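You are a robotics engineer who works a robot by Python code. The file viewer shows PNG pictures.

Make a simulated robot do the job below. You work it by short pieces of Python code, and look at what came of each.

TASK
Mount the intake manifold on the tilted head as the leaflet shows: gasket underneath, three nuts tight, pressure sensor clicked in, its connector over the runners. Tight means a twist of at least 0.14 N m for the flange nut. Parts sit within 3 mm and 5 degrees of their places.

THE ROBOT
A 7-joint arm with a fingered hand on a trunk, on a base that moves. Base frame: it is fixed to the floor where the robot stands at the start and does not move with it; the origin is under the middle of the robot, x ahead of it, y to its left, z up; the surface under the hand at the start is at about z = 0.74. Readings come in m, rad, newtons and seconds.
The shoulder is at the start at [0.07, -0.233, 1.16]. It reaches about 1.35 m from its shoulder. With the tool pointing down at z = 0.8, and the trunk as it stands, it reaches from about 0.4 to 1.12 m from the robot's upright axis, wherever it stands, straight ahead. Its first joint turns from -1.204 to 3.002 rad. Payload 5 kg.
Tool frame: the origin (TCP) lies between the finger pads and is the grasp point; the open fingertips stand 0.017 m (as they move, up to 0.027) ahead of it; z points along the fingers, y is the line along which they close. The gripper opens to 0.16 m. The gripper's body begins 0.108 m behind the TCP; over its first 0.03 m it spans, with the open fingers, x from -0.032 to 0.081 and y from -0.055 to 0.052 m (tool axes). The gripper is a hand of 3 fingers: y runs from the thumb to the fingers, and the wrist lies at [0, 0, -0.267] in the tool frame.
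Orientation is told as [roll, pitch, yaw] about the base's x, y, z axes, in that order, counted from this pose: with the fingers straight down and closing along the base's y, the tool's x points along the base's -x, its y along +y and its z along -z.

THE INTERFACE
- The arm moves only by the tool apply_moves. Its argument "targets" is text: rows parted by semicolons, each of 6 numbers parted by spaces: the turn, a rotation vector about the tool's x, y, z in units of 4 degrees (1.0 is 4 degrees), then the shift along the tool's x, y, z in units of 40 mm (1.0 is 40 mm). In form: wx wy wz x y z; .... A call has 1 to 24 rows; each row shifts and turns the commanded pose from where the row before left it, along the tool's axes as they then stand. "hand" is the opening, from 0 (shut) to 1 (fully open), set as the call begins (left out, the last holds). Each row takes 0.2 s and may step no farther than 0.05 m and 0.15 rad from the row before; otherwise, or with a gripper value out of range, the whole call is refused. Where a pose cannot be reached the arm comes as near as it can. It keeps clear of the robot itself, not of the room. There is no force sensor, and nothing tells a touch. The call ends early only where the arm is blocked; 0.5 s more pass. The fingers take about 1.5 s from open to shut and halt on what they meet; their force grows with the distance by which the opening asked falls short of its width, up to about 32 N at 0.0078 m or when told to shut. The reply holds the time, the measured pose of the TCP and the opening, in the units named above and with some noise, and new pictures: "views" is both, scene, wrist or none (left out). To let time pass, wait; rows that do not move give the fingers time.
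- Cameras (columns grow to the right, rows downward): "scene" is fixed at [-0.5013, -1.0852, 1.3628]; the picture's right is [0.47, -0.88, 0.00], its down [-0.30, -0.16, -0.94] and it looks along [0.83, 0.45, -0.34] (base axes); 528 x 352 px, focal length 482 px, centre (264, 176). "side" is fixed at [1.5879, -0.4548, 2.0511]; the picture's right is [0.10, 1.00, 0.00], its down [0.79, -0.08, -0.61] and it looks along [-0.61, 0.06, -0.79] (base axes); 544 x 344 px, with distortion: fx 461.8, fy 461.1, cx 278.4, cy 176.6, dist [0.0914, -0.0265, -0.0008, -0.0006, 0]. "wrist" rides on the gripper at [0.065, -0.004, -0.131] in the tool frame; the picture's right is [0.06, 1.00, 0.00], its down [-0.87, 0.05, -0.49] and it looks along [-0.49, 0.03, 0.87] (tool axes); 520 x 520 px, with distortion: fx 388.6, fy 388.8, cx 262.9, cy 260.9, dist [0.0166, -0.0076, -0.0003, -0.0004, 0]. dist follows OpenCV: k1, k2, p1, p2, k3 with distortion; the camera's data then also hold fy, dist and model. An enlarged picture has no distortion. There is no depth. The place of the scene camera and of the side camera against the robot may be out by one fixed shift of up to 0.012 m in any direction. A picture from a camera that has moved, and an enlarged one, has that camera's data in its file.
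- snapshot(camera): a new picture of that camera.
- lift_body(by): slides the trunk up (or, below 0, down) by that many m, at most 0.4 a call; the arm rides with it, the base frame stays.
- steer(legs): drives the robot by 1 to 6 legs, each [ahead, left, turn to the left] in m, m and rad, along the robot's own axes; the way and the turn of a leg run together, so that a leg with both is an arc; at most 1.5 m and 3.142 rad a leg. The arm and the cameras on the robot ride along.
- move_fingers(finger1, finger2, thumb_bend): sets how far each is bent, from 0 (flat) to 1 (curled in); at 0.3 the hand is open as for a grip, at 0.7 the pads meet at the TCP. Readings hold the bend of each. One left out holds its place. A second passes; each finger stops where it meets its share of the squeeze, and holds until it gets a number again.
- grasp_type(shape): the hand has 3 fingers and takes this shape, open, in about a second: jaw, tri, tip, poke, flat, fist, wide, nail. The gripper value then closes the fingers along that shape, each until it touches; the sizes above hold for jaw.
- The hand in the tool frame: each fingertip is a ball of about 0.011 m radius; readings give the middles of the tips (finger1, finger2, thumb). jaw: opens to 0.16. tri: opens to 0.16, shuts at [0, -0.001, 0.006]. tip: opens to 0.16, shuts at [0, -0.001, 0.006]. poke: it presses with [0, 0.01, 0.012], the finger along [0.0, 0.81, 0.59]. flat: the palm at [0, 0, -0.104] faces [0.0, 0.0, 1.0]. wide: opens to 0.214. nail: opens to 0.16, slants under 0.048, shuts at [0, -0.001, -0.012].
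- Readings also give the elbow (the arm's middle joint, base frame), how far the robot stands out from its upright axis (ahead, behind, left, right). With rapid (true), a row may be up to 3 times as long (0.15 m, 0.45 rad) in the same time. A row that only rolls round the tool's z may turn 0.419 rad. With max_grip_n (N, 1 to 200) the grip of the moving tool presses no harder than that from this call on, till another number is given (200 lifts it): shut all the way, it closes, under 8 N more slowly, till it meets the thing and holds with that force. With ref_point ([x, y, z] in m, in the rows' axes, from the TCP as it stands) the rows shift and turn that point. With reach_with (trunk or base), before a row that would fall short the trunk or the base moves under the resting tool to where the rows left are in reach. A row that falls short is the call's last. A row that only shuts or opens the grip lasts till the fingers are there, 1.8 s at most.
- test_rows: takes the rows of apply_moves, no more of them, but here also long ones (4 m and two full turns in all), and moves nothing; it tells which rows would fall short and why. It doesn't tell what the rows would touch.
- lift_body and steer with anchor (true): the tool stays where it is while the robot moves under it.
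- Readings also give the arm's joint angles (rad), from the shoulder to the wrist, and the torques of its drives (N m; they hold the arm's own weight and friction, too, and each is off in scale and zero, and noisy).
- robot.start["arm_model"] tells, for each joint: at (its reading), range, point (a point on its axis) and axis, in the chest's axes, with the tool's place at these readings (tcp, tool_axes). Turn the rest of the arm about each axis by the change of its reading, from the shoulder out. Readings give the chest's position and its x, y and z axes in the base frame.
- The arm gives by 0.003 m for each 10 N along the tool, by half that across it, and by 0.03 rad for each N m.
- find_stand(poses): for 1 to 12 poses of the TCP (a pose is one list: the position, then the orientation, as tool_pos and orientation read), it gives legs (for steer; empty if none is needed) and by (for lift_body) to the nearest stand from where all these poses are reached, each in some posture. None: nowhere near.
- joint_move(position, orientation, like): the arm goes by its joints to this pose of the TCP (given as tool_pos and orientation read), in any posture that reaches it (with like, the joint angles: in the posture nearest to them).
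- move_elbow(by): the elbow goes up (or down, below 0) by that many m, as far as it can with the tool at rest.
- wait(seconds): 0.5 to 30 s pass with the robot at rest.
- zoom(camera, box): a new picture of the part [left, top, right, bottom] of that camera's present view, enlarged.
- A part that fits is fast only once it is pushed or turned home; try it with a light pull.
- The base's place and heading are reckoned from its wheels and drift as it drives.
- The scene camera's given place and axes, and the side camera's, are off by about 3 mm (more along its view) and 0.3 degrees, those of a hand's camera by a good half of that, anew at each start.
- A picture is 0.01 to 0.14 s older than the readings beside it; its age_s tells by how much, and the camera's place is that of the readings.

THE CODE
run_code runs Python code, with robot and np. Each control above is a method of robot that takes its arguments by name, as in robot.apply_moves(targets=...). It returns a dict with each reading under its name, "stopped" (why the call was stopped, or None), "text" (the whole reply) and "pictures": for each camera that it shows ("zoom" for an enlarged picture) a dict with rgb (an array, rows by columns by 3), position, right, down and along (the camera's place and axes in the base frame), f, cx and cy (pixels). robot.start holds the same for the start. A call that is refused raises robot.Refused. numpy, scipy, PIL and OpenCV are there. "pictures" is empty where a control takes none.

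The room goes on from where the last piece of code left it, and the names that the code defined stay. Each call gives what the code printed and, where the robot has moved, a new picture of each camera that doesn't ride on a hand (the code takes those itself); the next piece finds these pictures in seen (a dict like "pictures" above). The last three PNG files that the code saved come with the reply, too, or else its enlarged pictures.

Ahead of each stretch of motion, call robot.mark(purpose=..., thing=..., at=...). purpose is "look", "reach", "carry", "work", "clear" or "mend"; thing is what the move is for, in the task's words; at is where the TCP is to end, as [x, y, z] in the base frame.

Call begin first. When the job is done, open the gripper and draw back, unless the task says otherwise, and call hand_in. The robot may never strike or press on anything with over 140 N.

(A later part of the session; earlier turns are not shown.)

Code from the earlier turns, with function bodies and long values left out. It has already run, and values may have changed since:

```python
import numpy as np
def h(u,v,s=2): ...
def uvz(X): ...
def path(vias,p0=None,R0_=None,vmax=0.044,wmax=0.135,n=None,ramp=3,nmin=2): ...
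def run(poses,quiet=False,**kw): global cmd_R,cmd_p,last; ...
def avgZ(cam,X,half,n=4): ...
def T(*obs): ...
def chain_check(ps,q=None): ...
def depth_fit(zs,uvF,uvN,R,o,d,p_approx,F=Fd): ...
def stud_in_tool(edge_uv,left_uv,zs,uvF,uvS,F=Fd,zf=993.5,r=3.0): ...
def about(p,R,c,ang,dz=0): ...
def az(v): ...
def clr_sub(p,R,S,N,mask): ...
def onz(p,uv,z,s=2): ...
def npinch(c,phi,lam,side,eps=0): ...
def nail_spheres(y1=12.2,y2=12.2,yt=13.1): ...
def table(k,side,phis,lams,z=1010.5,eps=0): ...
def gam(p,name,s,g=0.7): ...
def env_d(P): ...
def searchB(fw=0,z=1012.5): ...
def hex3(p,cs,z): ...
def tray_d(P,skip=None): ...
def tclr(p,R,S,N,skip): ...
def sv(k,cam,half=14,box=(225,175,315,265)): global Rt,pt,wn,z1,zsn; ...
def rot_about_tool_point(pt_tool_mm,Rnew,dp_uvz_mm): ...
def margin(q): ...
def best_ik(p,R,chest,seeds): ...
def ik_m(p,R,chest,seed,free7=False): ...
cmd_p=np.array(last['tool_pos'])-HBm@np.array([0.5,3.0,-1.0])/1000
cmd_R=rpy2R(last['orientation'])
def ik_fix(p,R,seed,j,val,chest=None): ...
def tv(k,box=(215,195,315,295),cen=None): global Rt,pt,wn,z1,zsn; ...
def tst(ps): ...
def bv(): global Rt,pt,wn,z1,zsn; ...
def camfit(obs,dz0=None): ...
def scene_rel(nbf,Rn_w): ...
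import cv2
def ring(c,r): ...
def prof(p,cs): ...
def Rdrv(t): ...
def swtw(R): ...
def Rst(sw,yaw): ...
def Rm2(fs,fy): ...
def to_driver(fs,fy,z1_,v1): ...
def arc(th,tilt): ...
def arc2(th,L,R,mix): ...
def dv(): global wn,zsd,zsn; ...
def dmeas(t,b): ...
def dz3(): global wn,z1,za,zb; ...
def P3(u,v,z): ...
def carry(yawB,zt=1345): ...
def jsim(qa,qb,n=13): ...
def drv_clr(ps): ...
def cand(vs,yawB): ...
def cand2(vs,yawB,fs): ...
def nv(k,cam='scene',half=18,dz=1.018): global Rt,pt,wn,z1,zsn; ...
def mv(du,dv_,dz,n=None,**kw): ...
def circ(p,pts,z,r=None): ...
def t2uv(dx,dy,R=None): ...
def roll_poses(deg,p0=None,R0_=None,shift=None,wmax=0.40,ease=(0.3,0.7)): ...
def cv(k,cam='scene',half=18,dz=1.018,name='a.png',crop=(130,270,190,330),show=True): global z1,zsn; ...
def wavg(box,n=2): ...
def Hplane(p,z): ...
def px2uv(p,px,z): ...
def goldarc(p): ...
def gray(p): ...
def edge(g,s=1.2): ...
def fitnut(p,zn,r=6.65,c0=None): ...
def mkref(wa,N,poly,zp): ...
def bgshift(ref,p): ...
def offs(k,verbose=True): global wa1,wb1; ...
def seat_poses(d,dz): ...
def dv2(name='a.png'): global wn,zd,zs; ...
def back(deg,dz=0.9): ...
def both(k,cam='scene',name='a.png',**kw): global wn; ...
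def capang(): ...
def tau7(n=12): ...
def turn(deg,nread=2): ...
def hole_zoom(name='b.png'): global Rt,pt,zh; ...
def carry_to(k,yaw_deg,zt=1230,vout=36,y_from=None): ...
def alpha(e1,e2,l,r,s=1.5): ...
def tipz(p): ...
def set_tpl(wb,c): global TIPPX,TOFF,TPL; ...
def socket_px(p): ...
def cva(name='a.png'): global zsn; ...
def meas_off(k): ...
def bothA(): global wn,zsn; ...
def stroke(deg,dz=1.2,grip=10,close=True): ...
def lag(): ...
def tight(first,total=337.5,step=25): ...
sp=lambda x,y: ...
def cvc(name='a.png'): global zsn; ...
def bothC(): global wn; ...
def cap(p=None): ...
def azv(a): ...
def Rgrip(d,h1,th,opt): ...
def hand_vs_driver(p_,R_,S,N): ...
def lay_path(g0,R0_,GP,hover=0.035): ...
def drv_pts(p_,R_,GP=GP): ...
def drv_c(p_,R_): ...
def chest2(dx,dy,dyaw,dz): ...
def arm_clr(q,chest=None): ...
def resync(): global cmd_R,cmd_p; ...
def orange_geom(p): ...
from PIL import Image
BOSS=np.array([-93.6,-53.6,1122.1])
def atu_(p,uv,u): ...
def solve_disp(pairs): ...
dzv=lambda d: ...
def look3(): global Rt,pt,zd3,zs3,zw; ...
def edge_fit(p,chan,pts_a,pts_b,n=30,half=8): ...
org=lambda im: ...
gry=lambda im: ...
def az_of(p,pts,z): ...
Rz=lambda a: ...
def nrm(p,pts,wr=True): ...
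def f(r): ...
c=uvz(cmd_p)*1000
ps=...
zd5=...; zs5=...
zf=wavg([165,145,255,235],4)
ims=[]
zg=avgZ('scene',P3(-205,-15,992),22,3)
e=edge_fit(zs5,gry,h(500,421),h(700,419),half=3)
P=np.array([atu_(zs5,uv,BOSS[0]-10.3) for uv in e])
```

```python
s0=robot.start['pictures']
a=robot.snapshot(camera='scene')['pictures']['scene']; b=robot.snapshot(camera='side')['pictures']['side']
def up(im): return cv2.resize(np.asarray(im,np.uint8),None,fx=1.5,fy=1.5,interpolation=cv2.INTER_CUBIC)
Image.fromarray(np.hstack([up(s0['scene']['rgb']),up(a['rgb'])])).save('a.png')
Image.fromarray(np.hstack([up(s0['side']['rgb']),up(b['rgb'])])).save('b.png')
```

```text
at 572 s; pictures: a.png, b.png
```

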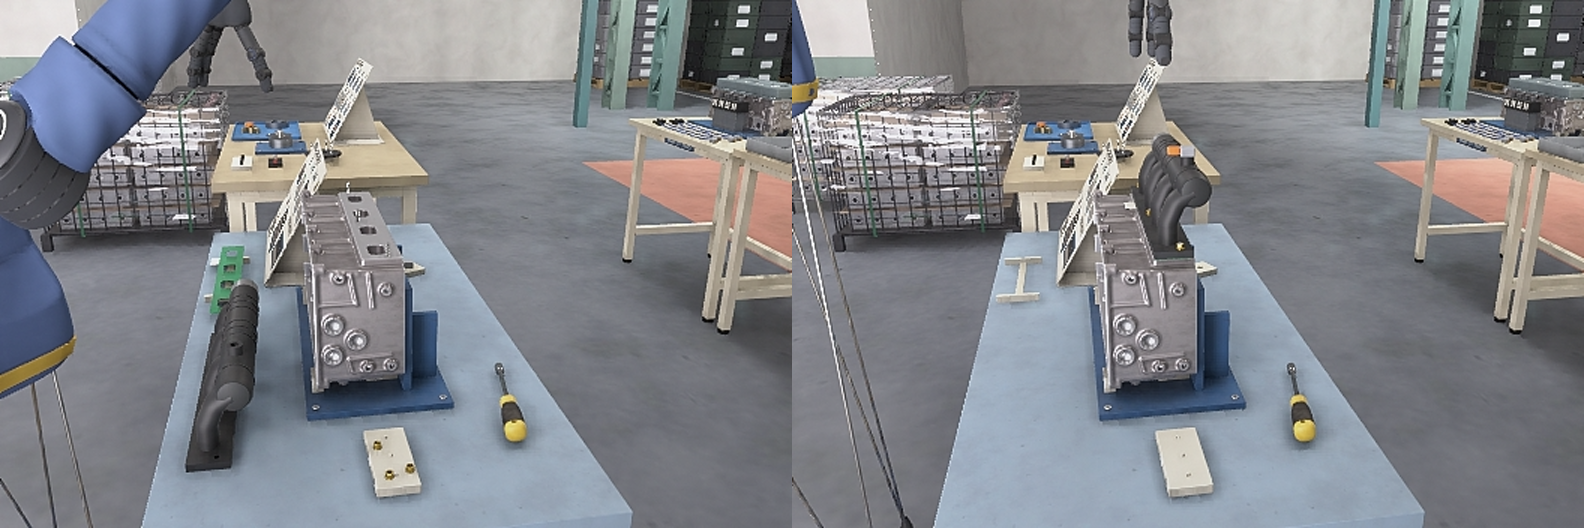

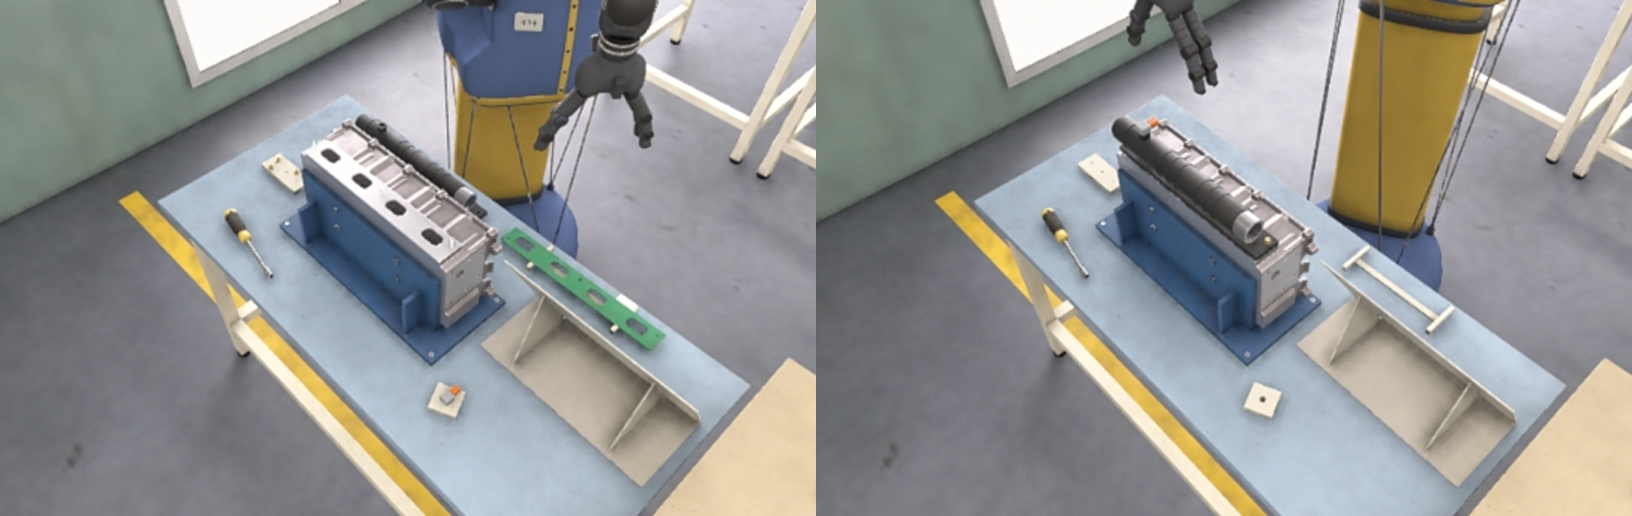

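Request:
hand_in()

```text
Handed in.
```

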